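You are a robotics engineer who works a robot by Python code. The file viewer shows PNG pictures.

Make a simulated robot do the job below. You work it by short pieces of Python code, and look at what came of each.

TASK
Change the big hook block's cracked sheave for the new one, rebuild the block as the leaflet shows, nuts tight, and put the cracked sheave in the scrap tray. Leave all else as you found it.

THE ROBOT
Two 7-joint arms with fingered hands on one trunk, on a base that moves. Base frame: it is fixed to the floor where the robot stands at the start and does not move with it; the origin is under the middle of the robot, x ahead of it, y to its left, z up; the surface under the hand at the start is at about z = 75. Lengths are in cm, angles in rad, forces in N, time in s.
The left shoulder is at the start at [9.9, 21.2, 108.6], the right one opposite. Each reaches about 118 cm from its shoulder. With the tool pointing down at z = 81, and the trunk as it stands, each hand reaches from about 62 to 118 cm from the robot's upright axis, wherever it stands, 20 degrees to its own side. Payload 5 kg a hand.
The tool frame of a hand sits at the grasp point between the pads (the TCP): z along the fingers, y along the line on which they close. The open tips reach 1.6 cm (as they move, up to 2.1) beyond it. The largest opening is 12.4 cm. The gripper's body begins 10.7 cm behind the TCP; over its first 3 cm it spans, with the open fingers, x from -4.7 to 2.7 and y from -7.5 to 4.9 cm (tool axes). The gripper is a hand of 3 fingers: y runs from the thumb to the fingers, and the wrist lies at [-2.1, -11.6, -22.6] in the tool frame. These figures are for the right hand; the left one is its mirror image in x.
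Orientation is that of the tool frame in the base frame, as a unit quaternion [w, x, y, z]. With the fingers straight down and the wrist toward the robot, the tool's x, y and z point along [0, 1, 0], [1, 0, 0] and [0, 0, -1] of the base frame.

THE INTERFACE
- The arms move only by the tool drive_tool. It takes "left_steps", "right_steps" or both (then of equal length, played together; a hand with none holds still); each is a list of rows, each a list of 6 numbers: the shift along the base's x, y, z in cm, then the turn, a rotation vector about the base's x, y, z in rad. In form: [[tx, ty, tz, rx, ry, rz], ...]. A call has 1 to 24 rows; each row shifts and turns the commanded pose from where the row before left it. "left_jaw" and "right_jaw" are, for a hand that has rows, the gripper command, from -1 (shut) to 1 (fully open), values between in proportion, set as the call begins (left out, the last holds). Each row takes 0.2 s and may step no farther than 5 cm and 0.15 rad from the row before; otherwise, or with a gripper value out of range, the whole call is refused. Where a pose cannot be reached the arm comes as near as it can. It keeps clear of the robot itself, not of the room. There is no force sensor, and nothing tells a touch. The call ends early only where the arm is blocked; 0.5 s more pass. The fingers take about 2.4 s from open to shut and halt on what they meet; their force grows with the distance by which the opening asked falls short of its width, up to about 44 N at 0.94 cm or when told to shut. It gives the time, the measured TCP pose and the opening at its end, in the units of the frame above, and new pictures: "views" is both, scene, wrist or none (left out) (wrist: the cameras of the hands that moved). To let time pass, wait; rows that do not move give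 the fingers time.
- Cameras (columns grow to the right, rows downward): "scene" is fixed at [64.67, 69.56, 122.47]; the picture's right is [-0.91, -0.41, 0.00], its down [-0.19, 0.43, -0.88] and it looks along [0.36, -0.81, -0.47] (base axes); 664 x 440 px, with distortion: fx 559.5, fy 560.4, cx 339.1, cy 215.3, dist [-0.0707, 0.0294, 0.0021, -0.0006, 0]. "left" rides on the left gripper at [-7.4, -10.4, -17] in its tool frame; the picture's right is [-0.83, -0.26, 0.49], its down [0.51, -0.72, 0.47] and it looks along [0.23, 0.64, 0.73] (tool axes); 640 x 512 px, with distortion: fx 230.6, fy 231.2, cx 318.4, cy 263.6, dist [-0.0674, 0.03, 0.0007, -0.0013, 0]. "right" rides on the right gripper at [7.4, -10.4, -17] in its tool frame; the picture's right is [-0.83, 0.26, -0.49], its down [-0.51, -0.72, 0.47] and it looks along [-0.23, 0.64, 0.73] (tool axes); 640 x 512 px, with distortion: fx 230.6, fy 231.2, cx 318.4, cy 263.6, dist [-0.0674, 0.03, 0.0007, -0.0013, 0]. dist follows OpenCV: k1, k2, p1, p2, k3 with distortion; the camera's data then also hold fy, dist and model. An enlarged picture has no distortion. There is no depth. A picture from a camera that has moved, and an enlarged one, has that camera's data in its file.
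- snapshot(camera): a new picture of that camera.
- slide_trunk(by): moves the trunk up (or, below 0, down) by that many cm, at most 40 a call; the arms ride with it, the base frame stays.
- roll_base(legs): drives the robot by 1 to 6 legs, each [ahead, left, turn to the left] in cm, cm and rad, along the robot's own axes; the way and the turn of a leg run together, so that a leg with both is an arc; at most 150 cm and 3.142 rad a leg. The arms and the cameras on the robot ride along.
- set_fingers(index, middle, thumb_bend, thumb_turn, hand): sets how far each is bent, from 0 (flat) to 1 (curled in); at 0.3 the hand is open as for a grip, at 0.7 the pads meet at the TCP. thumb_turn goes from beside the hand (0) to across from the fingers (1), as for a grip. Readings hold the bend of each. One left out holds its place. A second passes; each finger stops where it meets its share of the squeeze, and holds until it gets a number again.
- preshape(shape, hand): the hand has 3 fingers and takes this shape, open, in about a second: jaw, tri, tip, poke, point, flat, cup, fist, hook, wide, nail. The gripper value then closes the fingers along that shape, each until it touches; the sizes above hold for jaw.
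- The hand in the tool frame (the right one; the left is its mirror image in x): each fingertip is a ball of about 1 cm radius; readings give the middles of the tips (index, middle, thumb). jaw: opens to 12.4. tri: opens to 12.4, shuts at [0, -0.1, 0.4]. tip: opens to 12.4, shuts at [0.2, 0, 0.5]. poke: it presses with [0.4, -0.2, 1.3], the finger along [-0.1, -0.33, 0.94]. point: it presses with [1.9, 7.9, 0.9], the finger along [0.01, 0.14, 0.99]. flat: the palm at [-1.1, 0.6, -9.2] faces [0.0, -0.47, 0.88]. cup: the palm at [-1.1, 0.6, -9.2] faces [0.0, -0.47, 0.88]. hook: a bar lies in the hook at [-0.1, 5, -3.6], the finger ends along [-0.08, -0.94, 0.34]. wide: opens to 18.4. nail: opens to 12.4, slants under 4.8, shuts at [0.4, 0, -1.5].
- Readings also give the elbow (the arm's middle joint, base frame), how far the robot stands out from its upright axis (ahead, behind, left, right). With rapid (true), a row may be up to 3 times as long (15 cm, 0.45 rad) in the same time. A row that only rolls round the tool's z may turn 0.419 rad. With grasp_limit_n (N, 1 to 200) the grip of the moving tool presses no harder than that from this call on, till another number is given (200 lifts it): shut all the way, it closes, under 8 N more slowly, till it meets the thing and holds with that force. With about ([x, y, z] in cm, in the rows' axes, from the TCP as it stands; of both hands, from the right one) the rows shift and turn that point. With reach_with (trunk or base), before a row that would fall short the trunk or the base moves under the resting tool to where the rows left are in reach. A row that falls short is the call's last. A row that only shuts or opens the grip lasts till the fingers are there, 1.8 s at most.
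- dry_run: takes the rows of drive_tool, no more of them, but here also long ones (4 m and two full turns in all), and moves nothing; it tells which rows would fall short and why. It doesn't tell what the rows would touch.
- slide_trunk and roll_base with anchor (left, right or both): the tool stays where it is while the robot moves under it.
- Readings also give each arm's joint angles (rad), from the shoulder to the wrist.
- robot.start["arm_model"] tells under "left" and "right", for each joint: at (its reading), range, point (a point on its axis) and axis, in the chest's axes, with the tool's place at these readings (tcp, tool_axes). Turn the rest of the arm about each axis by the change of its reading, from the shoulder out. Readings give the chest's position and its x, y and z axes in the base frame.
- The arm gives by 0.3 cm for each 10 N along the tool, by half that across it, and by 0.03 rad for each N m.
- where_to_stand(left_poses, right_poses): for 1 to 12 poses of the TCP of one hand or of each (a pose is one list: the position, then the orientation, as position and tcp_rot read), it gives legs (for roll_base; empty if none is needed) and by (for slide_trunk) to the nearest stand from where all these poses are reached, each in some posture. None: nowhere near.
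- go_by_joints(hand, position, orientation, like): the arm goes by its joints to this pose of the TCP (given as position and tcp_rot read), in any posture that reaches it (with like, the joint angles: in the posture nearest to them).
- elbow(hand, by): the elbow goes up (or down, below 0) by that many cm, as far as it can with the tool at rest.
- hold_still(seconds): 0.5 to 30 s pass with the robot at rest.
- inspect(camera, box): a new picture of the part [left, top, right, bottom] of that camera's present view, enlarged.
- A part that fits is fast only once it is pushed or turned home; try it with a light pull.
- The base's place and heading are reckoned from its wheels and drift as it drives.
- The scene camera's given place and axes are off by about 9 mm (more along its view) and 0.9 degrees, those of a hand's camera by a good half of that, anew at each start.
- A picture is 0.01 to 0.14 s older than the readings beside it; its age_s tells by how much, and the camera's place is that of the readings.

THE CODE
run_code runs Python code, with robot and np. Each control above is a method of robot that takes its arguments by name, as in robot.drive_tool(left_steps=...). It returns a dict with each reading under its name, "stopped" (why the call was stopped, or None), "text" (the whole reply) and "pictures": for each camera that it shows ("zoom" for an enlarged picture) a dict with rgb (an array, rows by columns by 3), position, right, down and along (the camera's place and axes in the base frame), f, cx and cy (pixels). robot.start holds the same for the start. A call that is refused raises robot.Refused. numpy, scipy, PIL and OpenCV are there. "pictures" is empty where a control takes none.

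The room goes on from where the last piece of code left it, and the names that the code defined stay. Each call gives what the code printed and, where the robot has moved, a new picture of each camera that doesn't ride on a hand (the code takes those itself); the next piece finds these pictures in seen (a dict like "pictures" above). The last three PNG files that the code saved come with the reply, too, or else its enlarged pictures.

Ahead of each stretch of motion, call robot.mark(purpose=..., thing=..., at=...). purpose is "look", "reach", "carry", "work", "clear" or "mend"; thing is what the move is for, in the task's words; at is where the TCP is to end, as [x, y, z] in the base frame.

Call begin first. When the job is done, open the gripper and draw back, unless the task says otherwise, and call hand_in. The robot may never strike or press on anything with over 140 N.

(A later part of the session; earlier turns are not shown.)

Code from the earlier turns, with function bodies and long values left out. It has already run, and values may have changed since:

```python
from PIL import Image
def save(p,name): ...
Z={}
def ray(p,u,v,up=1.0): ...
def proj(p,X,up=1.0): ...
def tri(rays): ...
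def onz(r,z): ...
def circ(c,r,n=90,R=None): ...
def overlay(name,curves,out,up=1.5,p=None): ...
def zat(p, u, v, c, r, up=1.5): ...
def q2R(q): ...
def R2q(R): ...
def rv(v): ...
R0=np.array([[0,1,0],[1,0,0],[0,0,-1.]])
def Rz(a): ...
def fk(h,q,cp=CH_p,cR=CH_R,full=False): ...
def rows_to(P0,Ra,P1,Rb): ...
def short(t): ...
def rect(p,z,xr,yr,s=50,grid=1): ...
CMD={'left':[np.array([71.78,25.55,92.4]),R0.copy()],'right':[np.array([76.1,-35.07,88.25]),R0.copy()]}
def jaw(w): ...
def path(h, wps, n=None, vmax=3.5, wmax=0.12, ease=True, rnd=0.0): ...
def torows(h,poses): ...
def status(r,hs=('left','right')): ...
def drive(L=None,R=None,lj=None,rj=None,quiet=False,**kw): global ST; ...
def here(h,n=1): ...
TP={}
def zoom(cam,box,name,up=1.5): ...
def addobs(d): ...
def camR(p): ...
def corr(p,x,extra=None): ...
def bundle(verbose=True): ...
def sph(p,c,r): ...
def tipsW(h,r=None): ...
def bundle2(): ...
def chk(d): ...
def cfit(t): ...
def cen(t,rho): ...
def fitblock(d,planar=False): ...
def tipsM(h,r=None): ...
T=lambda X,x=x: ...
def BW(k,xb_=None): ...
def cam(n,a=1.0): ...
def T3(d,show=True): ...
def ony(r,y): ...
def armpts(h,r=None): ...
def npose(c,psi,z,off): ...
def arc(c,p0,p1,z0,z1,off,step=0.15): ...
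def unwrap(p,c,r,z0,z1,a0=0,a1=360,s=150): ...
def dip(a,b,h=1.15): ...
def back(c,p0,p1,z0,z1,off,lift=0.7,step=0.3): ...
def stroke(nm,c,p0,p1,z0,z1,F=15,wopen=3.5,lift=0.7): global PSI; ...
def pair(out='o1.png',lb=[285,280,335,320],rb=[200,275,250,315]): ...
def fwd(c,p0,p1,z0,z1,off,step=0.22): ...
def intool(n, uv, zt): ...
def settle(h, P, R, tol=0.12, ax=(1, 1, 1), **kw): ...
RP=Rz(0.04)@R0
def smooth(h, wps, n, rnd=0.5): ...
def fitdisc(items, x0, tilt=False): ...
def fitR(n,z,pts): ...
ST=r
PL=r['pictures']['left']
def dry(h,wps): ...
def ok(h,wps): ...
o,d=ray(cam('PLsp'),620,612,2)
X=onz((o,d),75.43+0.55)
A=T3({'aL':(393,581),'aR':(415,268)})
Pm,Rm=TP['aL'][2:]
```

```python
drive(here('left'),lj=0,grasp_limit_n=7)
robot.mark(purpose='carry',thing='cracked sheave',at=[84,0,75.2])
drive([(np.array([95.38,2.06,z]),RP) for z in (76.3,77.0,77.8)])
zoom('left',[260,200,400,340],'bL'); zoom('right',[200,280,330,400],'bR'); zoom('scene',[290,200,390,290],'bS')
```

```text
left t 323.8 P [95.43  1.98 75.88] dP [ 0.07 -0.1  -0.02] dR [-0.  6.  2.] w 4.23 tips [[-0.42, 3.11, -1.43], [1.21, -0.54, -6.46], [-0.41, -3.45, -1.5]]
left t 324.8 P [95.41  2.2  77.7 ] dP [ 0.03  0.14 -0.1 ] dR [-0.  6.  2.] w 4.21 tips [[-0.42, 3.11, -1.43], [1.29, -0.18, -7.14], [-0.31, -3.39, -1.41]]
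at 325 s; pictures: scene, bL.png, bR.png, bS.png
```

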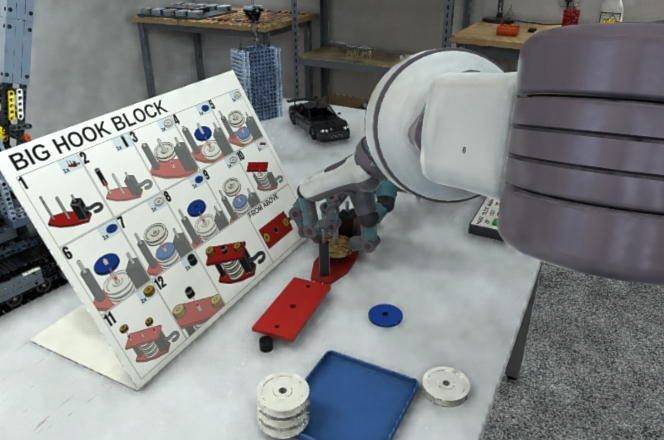

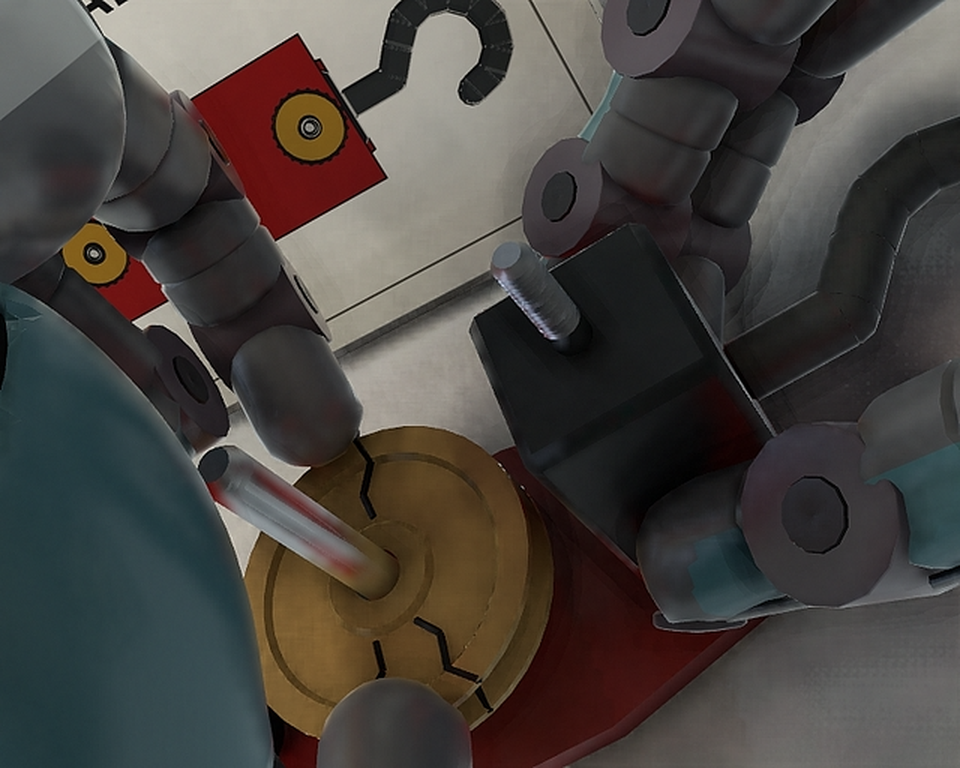

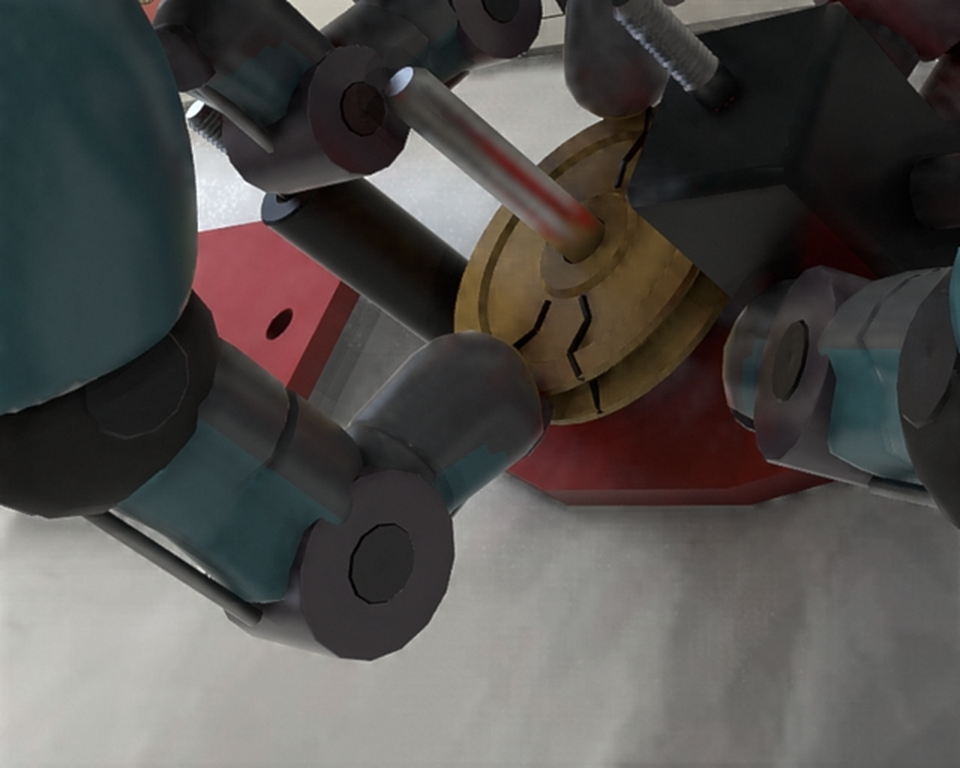

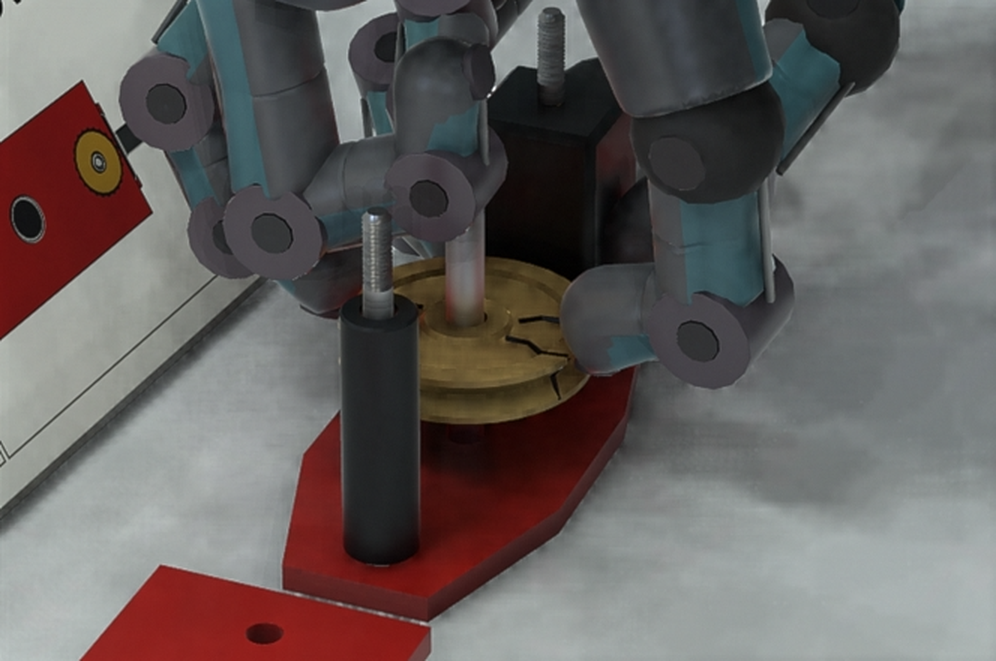

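```python
x=fitdisc([('bR',0,2.7,[(455,310),(480,230),(540,163),(610,118),(690,265),(640,335),(580,380)]),('bS',0,2.7,[(400,263),(470,256),(540,268),(420,387),(480,390),(540,378)])],[95.6,1.5,78.4],tilt=True)
hb=x[2]-0.9-ST['left_position'][2]; print('bottom - TCP',hb)
zset=74.95-hb+0.08
assert 74.7<zset<75.7
drive([(np.array([95.38,2.0,z]),RP) for z in (78.6,79.8,81.1,82.4,83.6)]+[(np.array([95.3,2.0,84.9]),RP),(np.array([94.2,1.9,85.8]),RP),(np.array([92.0,1.5,85.8]),RP),(np.array([89.2,1.0,85.2]),RP),(np.array([86.6,0.5,83.4]),RP),(np.array([84.8,0.15,80.8]),RP),(np.array([84.1,0,78.4]),RP),(np.array([84,0,76.7]),RP),(np.array([84,0,zset+0.5]),RP),(np.array([84,0,zset+0.1]),RP)])
zoom('left',[260,220,400,360],'bL'); zoom('scene',[340,220,440,310],'bS')
```

```text
disc [95.59  1.56 78.31 -0.01 -0.03] rms 0.061
bottom - TCP -0.28561980041753543
left t 328.1 P [84.3   0.05 75.54] dP [0.3  0.05 0.12] dR [-0.  6.  2.] w 4.18 tips [[-0.42, 3.11, -1.43], [1.29, -0.18, -7.14], [-0.31, -3.41, -1.66]]
at 328 s; pictures: scene, bL.png, bS.png
```

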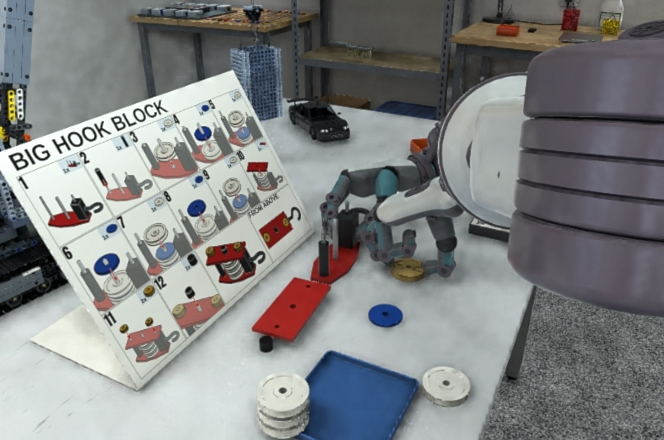

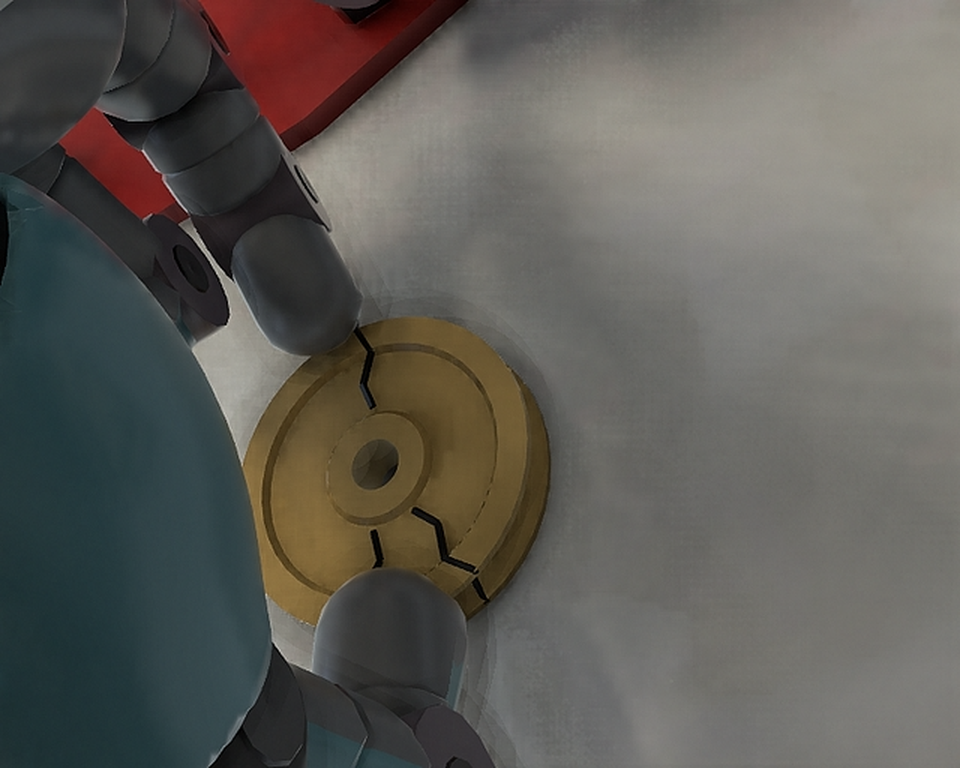

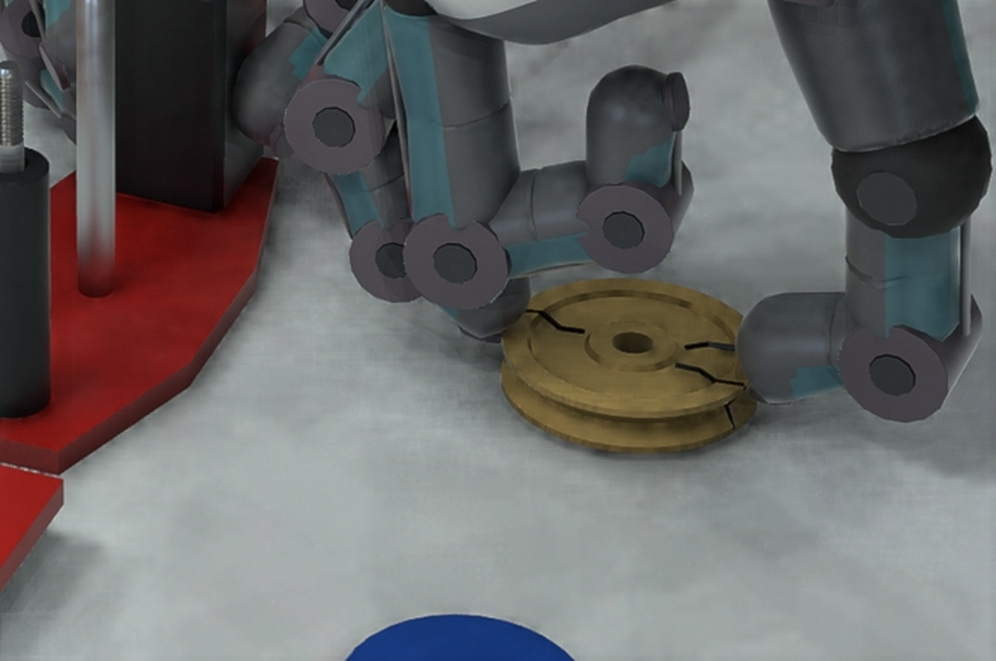

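```python
X=T3({'bL':(374,463),'bS':(633,342)})
print(onz(ray(cam('bL'),374,463,1.5),75.85), onz(ray(cam('bS'),633,342,1.5),75.85))
zoom('scene',[380,335,500,435],'nS')
im=rect(cam('nS'),75.85,(66,82),(13,30),s=45); Image.fromarray(im).save('o1.png')
```

```text
[84.27 -0.38 75.94] [0.03 0.03]
[84.36 -0.33 75.85] [84.28 -0.49 75.85]
at 328 s; pictures: nS.png, o1.png
```

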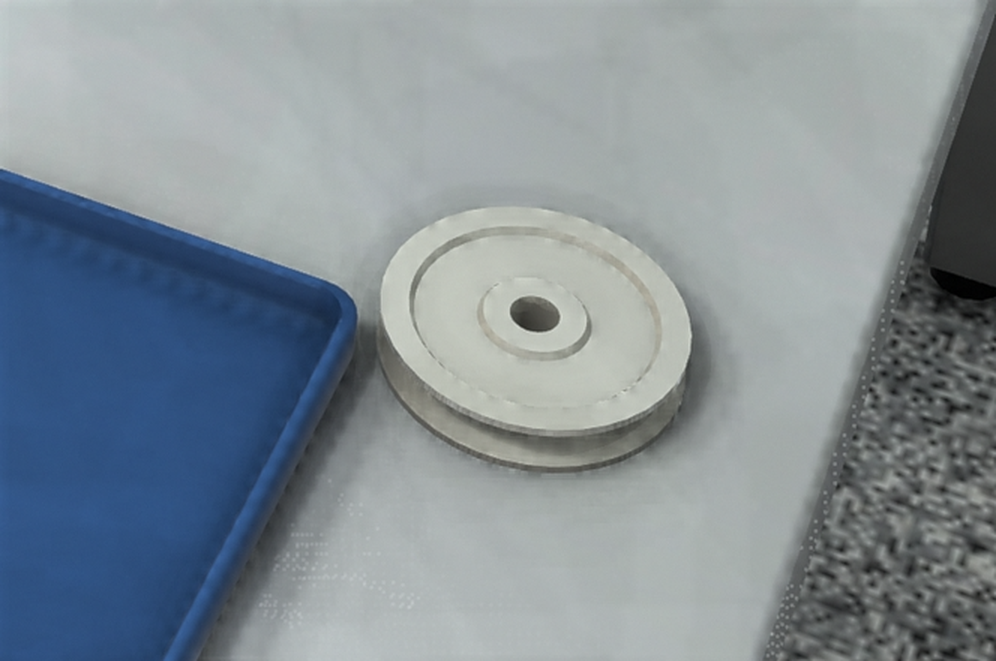

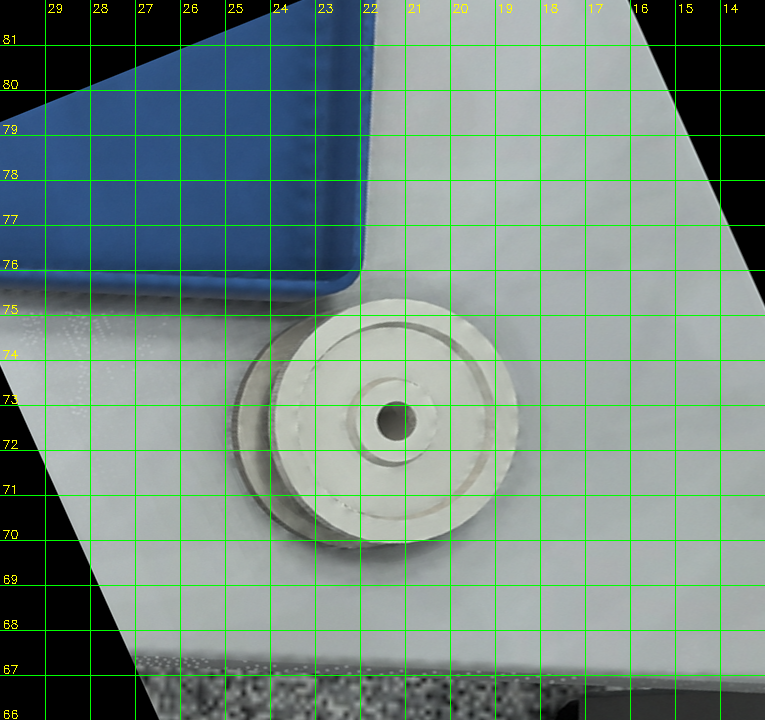

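```python
CRK=np.array([84.27,-0.38]); Z['crkHeld']=Z['bL']; TP['crkHeld']=TP['bL']
NS=np.array([72.62,21.25]); PN,RN=npose(NS,-0.4,78.0,[-0.3,0])
print(ok('left',[(np.array([84,0,79.]),RP),(PN+[0,0,1.5],RN),(PN-[0,0,3],RN)]))
robot.mark(purpose='clear',thing='cracked sheave',at=[84,0,78])
drive([(np.array([84,0,75.45]),RP),(np.array([84,0,75.6]),RP),(np.array([84,0,75.9]),RP)],lj=5.9)
robot.mark(purpose='reach',thing='new sheave',at=[*PN[:2],75.3])
drive(path('left',[([84,0,79.0],RP),([81,5,80.5],Rz(-0.07)@R0),(PN+[0.5,-1.5,2.0],RN),(PN,RN)],vmax=3.2,rnd=0.5))
zoom('left',[260,220,400,360],'bL'); zoom('scene',[380,300,520,430],'bS')
```

```text
ok
left t 330.0 P [84.24  0.03 75.83] dP [ 0.24  0.03 -0.07] dR [-0.  6.  2.] w 5.9 tips [[-0.14, 3.97, -0.52], [1.21, -0.37, -5.72], [-0.1, -3.97, -0.76]]
left t 332.7 P [73.   21.46 77.88] dP [ 0.26 -0.07 -0.12] dR [-5.  4.  4.] w 5.88 tips [[-0.02, 3.95, -0.63], [1.21, -0.37, -5.72], [-0.1, -3.97, -0.76]]
at 333 s; pictures: scene, bL.png, bS.png
```

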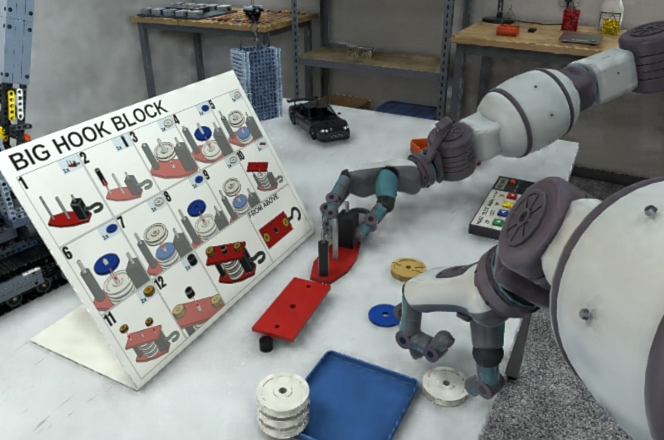

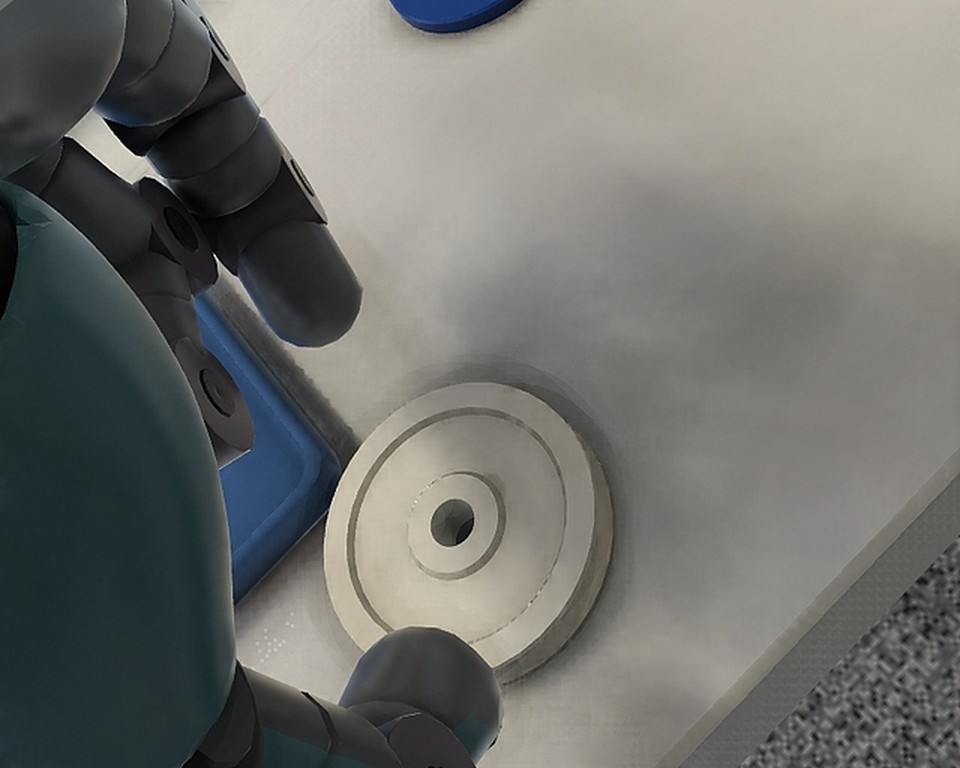

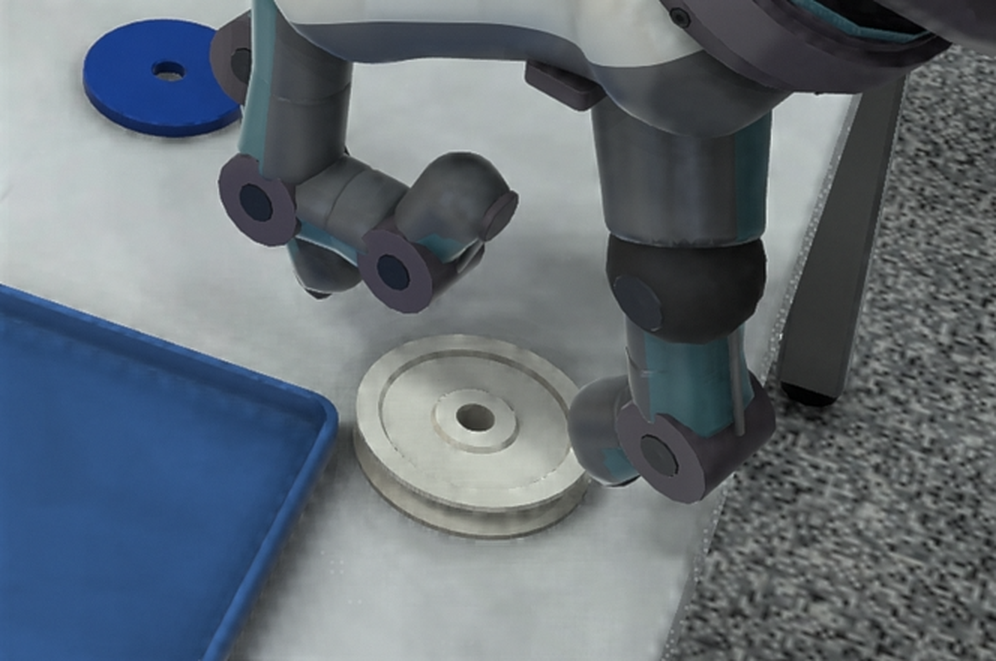

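```python
X=T3({'bL':(452,522),'bS':(475,417)})
Pm,Rm=TP['bL'][2:]
XL=onz(ray(cam('bL'),452,522,1.5),75.85); print(XL,Rm.T@(XL-Pm), Rm.T@(X-Pm))
print('cracked held', intool('crkHeld',(374,463),-0.35))
t=tipsM('left'); print(t)
overlay('bS',[sph(cam('bS'),t[i],1.0) for i in range(3)],'o1.png',p=cam('bS'))
```

```text
[72.71 21.17 75.89] [0.06 0.06]
[72.81 21.16 75.85] [-0.34 -0.05  2.03] [-0.37 -0.15  1.99]
cracked held [-0.4   0.02 -0.35]
[[76.64 19.92 78.5 ]
 [73.15 22.75 83.59]
 [69.3  22.9  78.65]]
at 333 s; pictures: o1.png
```

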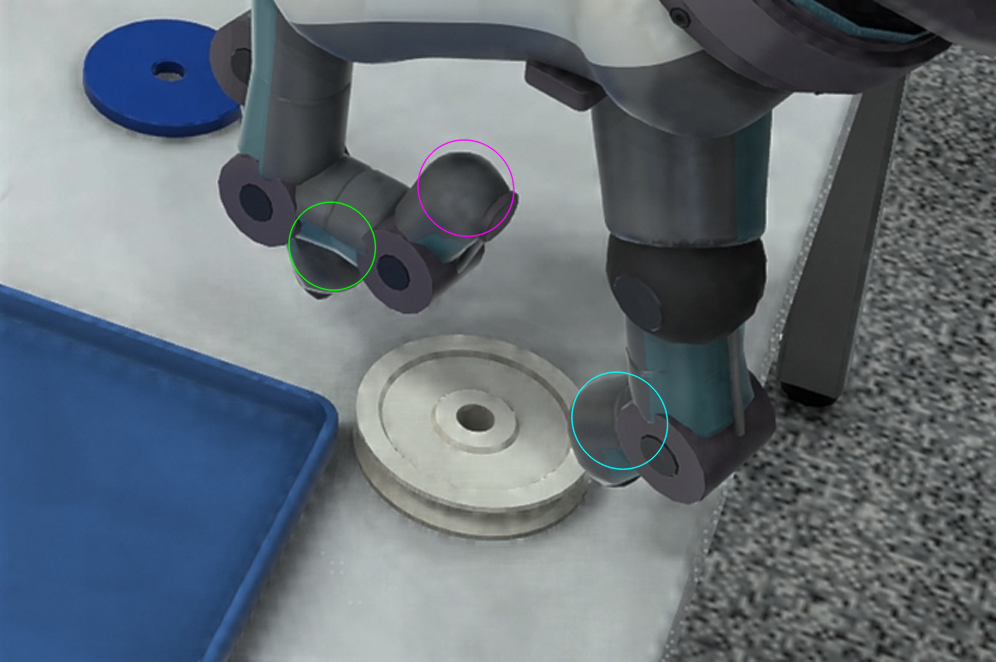

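```python
xy=PN[:2]+np.array([-0.06,0.03])
drive([(np.array([*xy,z]),RN) for z in (77.3,76.5,76.0,75.8)])
dz=ST['left_position'][2]-75.8; dz=float(np.clip(dz,-0.2,0.2))
drive([(np.array([*xy,z-dz]),RN) for z in (75.5,75.25,75.15,75.15,75.15,75.15)],lj=0,grasp_limit_n=7)
robot.mark(purpose='carry',thing='new sheave',at=[95.4,2.0,75.7])
drive([(np.array([*xy,z]),RN) for z in (75.8,76.6,77.4)])
zoom('left',[260,220,400,360],'bL'); zoom('scene',[380,300,520,430],'bS')
```

```text
left t 334.0 P [72.85 21.45 75.81] dP [ 0.17 -0.11  0.01] dR [-5.  4.  6.] w 5.88 tips [[-0.02, 3.95, -0.63], [1.21, -0.37, -5.72], [-0.1, -3.97, -0.76]]
left t 335.6 P [72.82 21.55 75.13] dP [ 0.14 -0.01 -0.01] dR [-5.  4.  6.] w 4.27 tips [[-0.32, 3.13, -1.51], [1.34, -0.56, -6.5], [-0.19, -3.4, -1.44]]
left t 336.7 P [72.88 21.59 77.2 ] dP [ 0.2   0.03 -0.2 ] dR [-5.  4.  6.] w 4.22 tips [[-0.41, 3.11, -1.41], [1.3, -0.14, -7.06], [-0.35, -3.28, -1.54]]
at 337 s; pictures: scene, bL.png, bS.png
```

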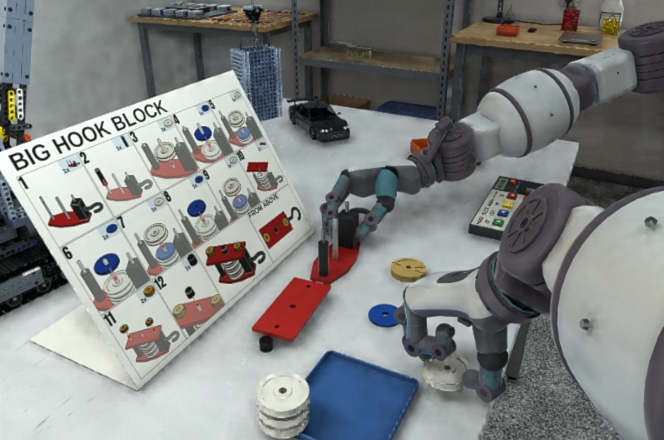

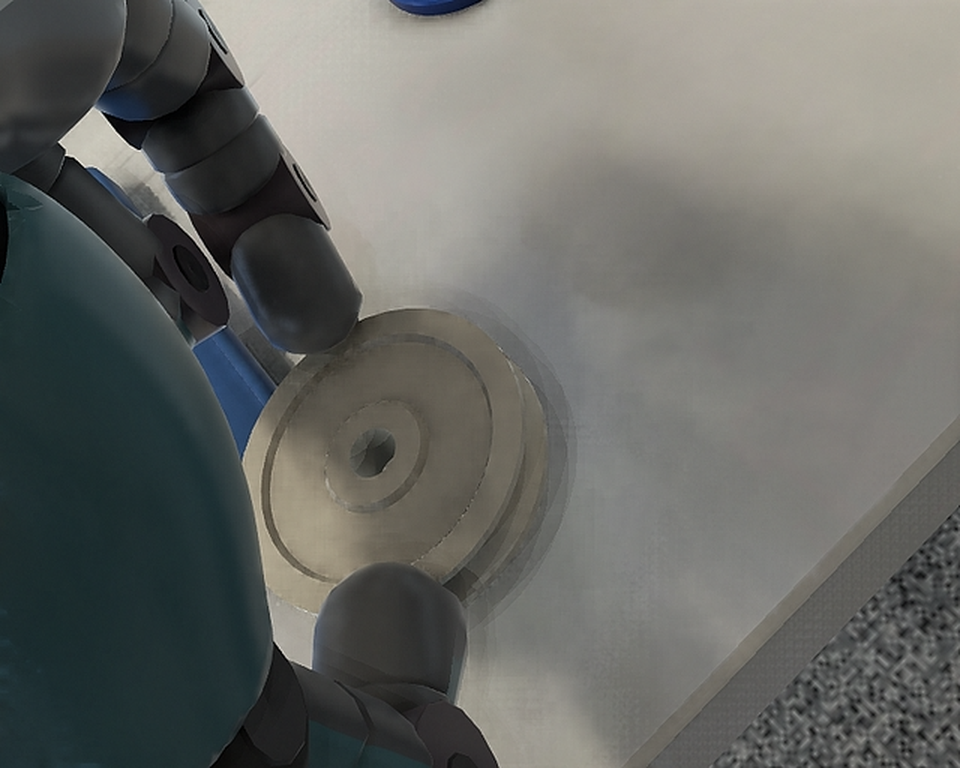

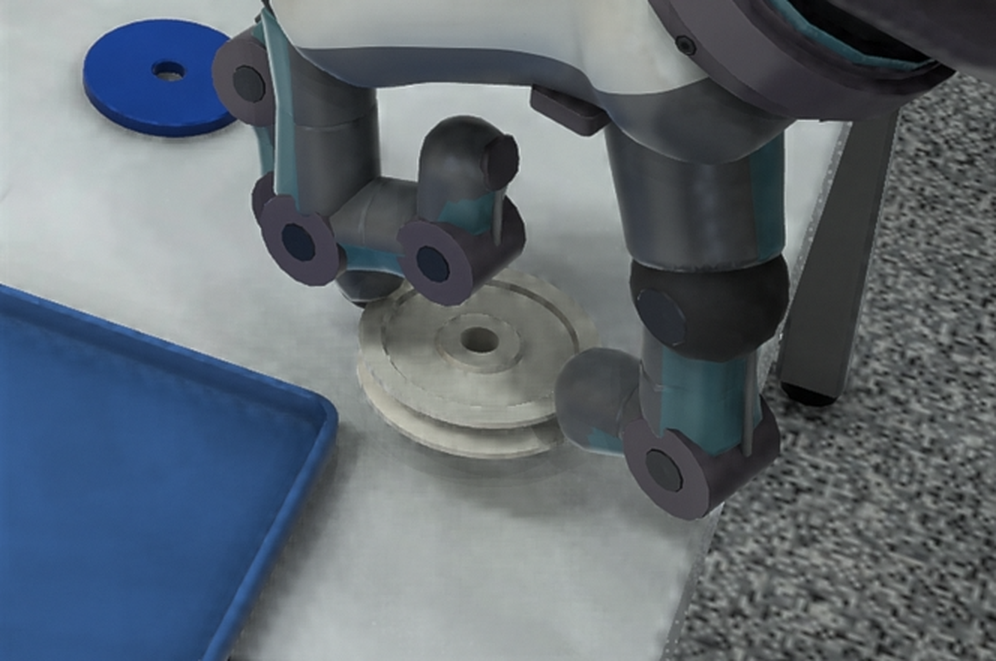

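```python
RB=[210,250,300,330]; SB=[300,185,380,265]
zoom('right',RB,'axR'); zoom('scene',SB,'axS')
print(T3({'bL':(372,452),'bS':(479,339)}))
PH=np.array([95.40,2.02,83.7])
drive(path('left',[([73.2,21.2,80.0],RN),([82,13.5,85.0],Rz(-0.2)@R0),([92.5,4.0,85.6],RP),([95.4,2.02,85.0],RP),(PH,RP)],vmax=2.8,rnd=0.5))
zoom('right',RB,'hR'); zoom('scene',SB,'hS'); zoom('left',[280,260,360,340],'hL')
Image.fromarray(np.hstack([np.array(Image.open('axR.png'))[:700],np.array(Image.open('hR.png'))[:700]])).save('o1.png')
Image.fromarray(np.hstack([np.array(Image.open('axS.png')),np.array(Image.open('hS.png'))])).save('o2.png')
Image.open('hL.png').save('o3.png')
```

```text
[72.81 21.07 78.09] [0.03 0.03]
[72.81 21.07 78.09]
left t 340.1 P [95.44  2.07 83.62] dP [ 0.04  0.05 -0.08] dR [-0.  3. -0.] w 4.22 tips [[-0.41, 3.11, -1.41], [1.3, -0.14, -7.06], [-0.35, -3.28, -1.54]]
at 340 s; pictures: scene, o1.png, o2.png, o3.png
```

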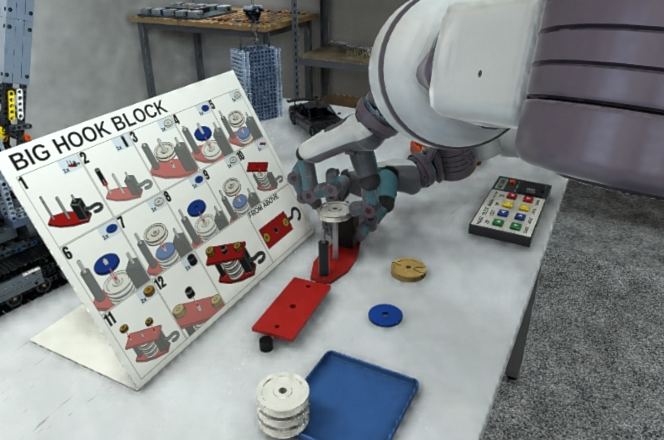

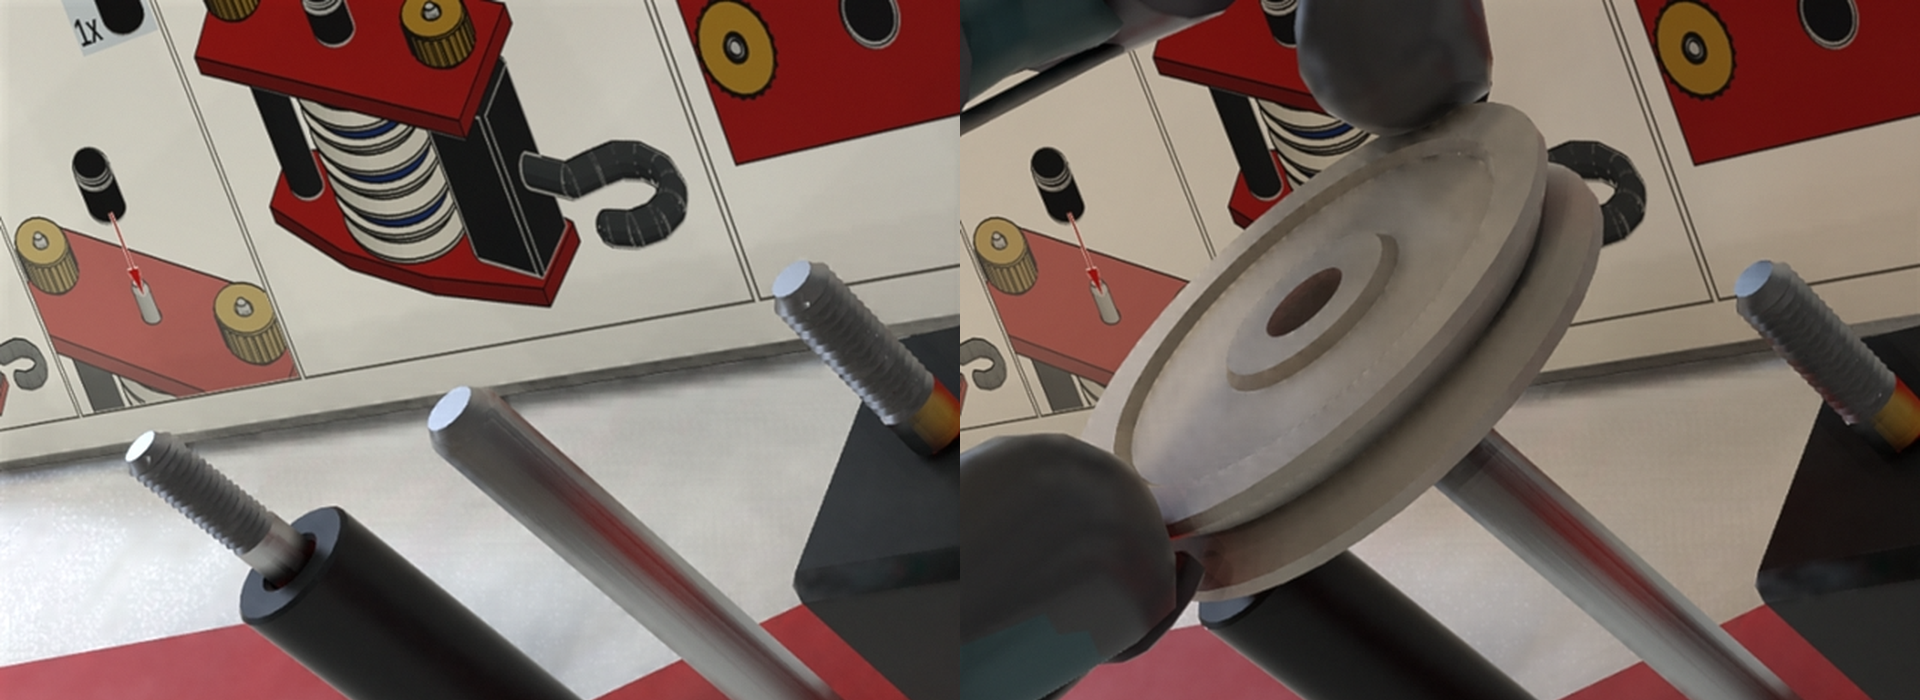

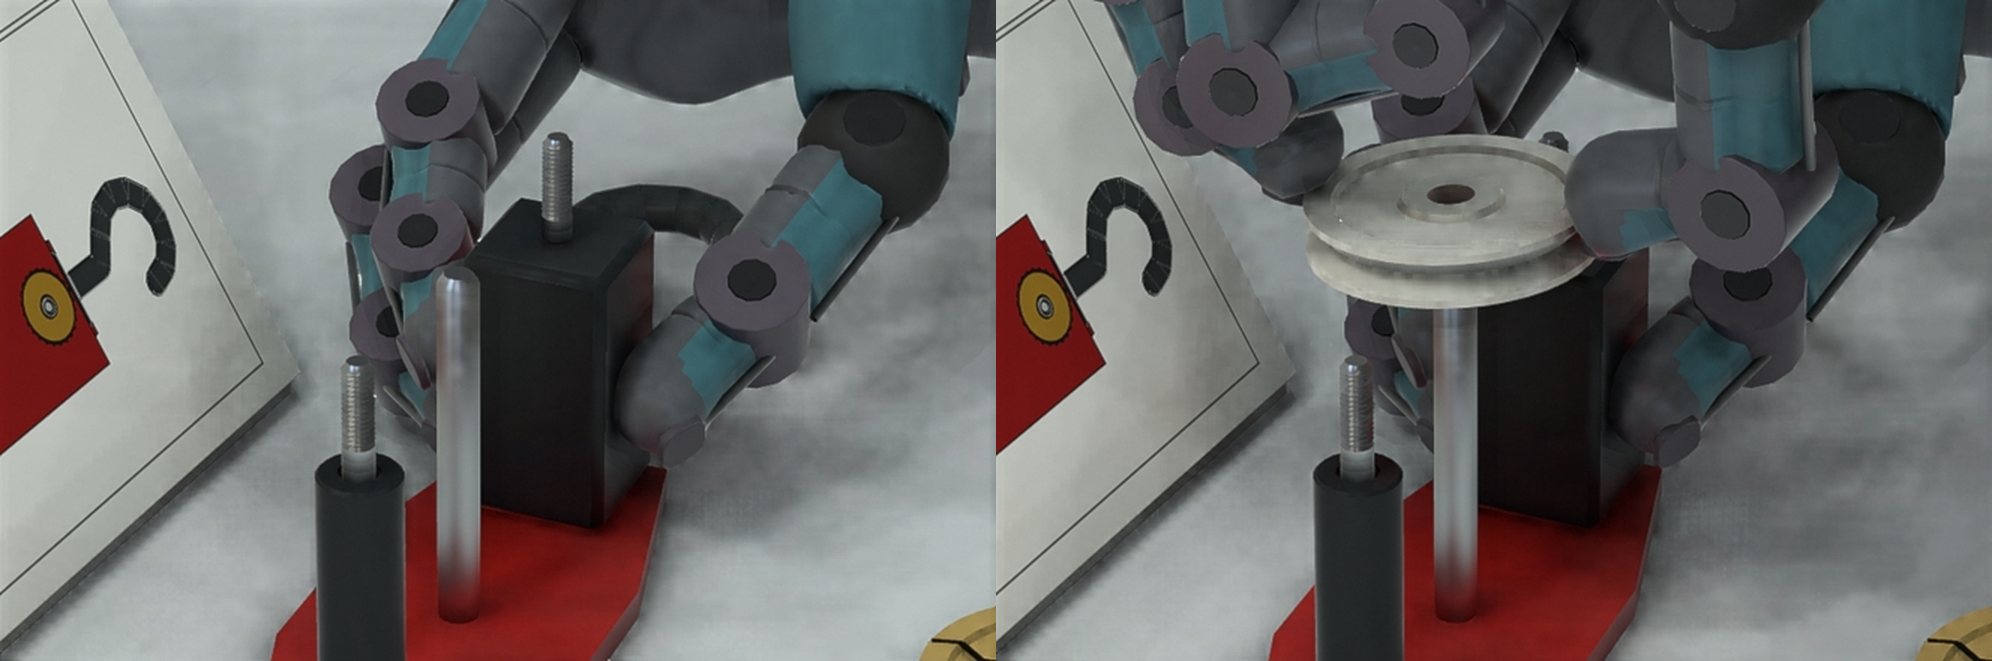

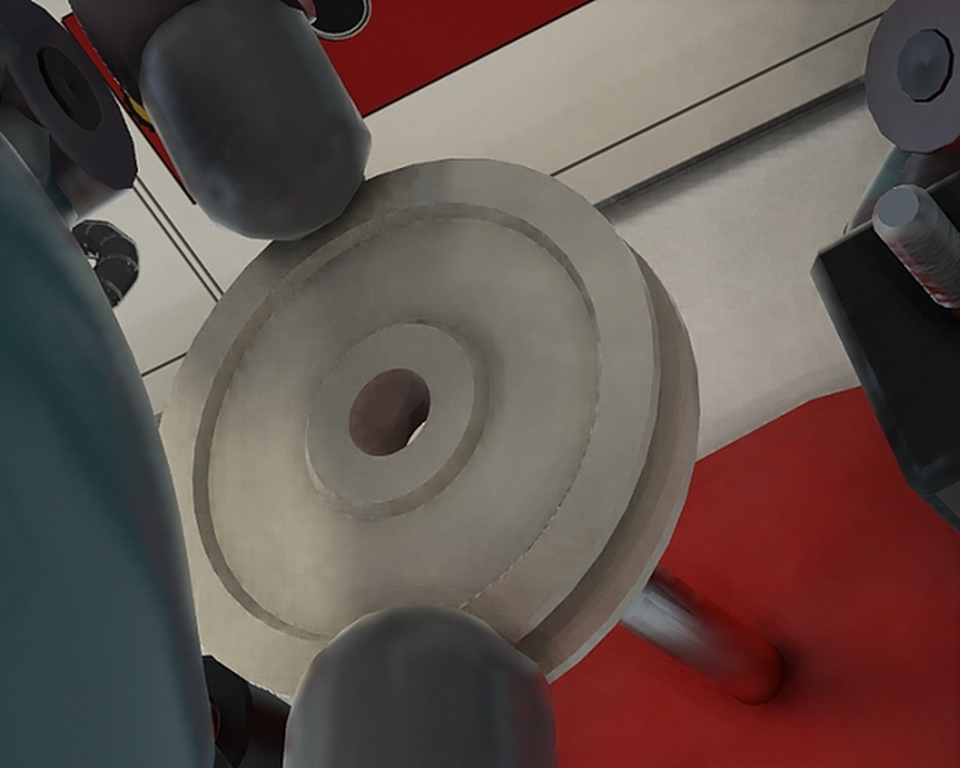

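```python
A=T3({'axR':(450,408),'axS':(456,271)}); B0=T3({'axR':(792,280),'axS':(556,136)})
print('B now',T3({'hR':(794,279),'hS':(556,136),'hL':(898,207)}), T3({'hR':(794,279),'hS':(556,136)}))
H=T3({'hR':(344,302),'hS':(455,194)}); H3=T3({'hR':(344,302),'hS':(455,194),'hL':(389,412)})
x=fitdisc([('hR',0,2.7,[(140,415),(225,280),(330,195),(410,136),(520,102),(575,125),(586,170),(548,250),(470,345),(385,428),(290,497),(230,520)]),
 ('hS',0,2.7,[(308,203),(345,160),(400,140),(460,134),(520,140),(340,245),(400,262),(460,266),(520,257),(565,237)]),
 ('hL',0,2.7,[(162,420),(215,305),(400,166),(490,160),(570,187),(630,250),(659,360),(635,475),(575,585),(230,655)])],H,tilt=True)
print(H-A)
```

```text
[95.74  1.46 82.78] [0.02 0.02]
[95.93 -3.53 83.27] [0.01 0.01]
[95.91 -3.43 83.26] [0.11 0.06 0.13]
[95.94 -3.56 83.26] [0. 0.]
B now [95.91 -3.43 83.26] [95.94 -3.56 83.26]
[95.81  1.38 84.33] [0. 0.]
[95.76  1.52 84.34] [0.12 0.06 0.13]
disc [95.79  1.48 84.28  0.01  0.03] rms 0.104
[ 0.06 -0.08  1.55]
at 340 s; pictures: none, as the robot has not moved
```

```python
xy=PH[:2]+np.array([-0.05,0.05])
drive([(np.array([*xy,z]),RP) for z in (83.4,83.05,82.7,82.35)])
zoom('right',RB,'hR'); zoom('scene',SB,'hS'); zoom('left',[280,260,360,340],'hL')
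```

```text
left t 341.2 P [95.47  2.04 82.24] dP [ 0.12 -0.03 -0.11] dR [-0.  3. -0.] w 4.22 tips [[-0.41, 3.11, -1.41], [1.3, -0.14, -7.06], [-0.35, -3.28, -1.54]]
at 341 s; pictures: scene, hR.png, hS.png, hL.png
```

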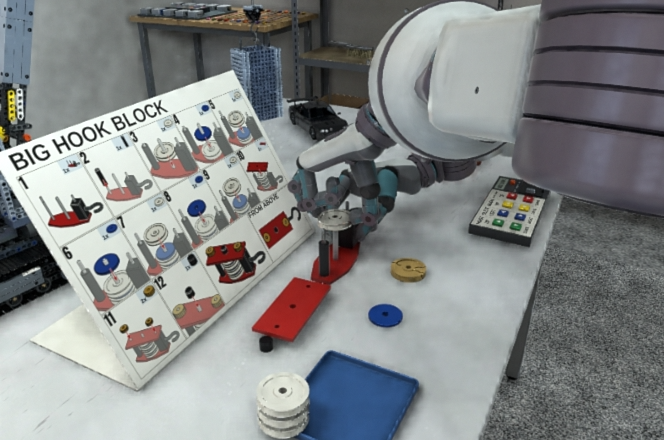

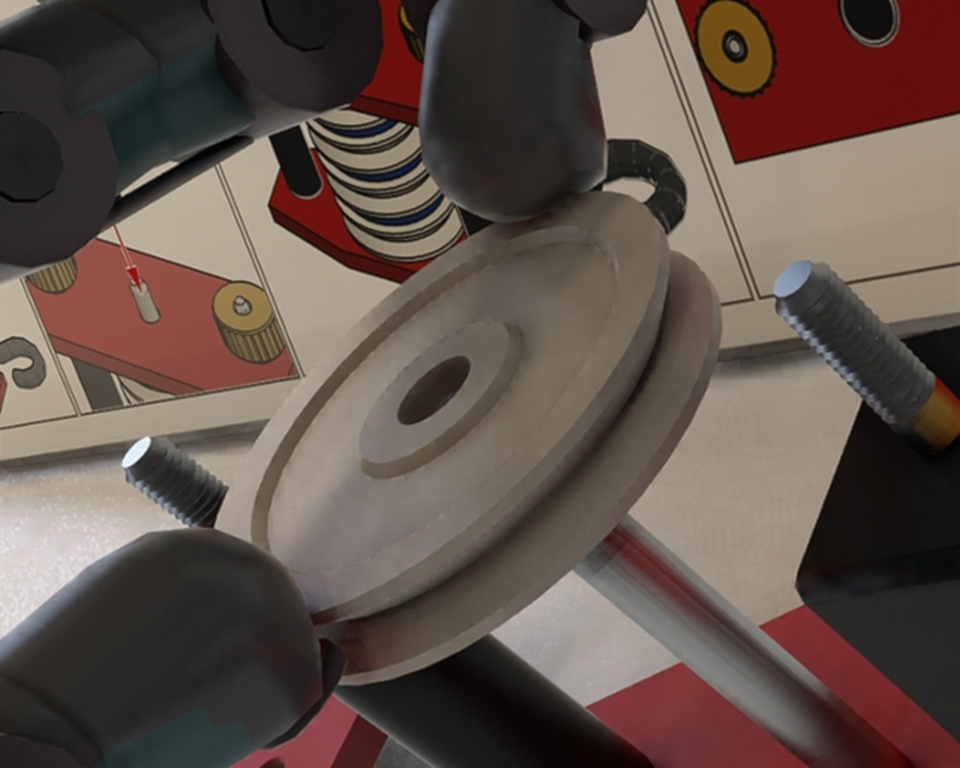

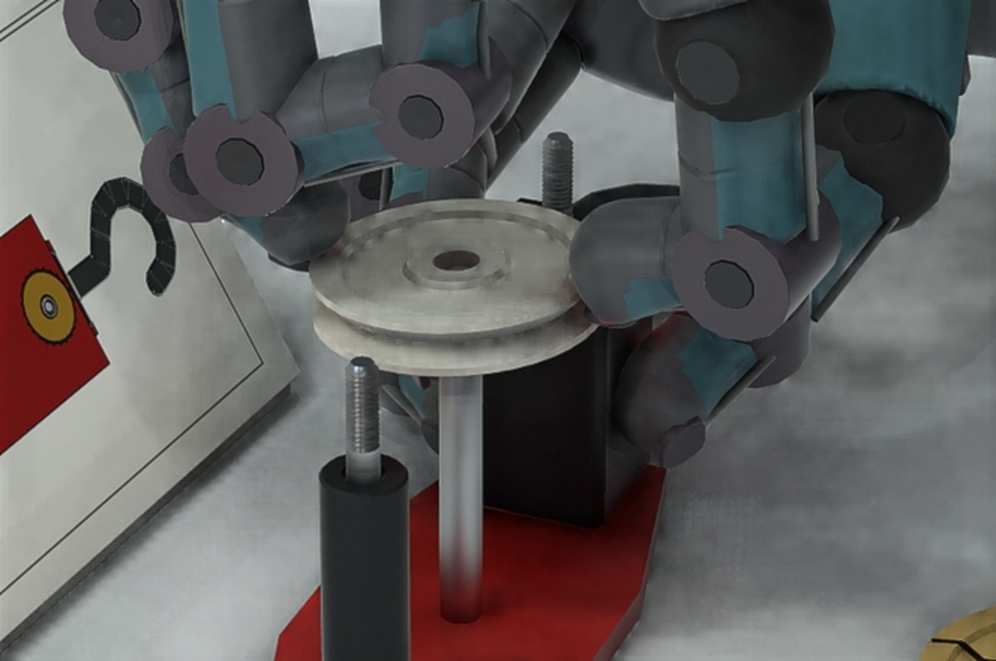

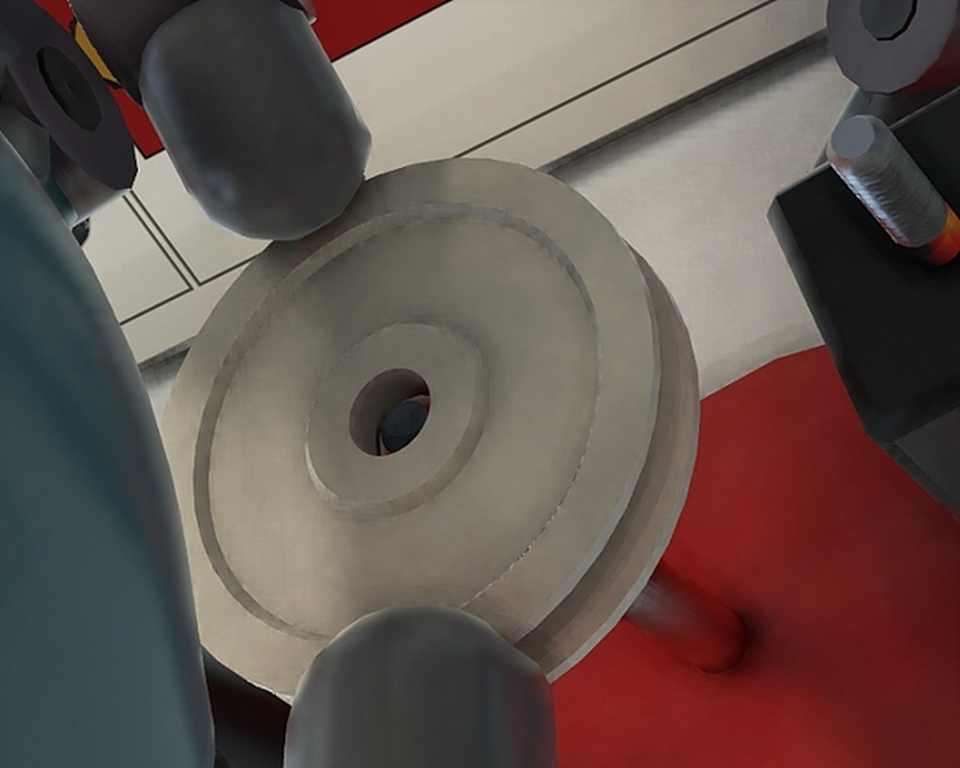

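```python
xy=xy+np.array([0.02,0.0])
drive([(np.array([*xy,z]),RP) for z in (81.6,80.5,79.3,78.1,77.0,76.3,75.9)])
zoom('scene',[300,215,380,295],'o1')
robot.mark(purpose='clear',thing='new sheave',at=[*xy,85])
drive([(np.array([*xy,z]),RP) for z in (75.9,75.95,76.2)],lj=5.8)
drive([(np.array([*xy,z]),RP) for z in (77.0,78.6,80.6,82.6)],quiet=True)
robot.mark(purpose='reach',thing='spacer',at=[83.5,11.6,74.9])
drive(path('left',[([*xy,85.3],RP),([92.5,4.2,85.8],RP),([85,10.3,83],RP),([83.5,11.6,79.5],RP),([83.5,11.6,77.0],RP)],vmax=3.2,rnd=0.4),lj=4.55)
zoom('left',[260,220,400,360],'bL'); zoom('scene',[340,260,440,350],'bS')
```

```text
left t 342.8 P [95.46  2.07 75.88] dP [ 0.09  0.   -0.02] dR [ 1.  1. -0.] w 4.22 tips [[-0.41, 3.11, -1.41], [1.3, -0.14, -7.06], [-0.35, -3.28, -1.54]]
left t 344.8 P [95.56  2.11 76.17] dP [ 0.19  0.04 -0.03] dR [ 1.  1. -0.] w 5.79 tips [[-0.16, 3.84, -0.62], [1.29, -0.46, -5.67], [-0.16, -4.0, -0.8]]
left t 348.3 P [83.63 11.63 77.08] dP [0.13 0.03 0.08] dR [ 1.  1. -0.] w 4.53 tips [[-0.29, 3.16, -1.43], [1.29, -0.46, -5.67], [-0.26, -3.43, -1.72]]
at 348 s; pictures: scene, o1.png, bL.png, bS.png
```

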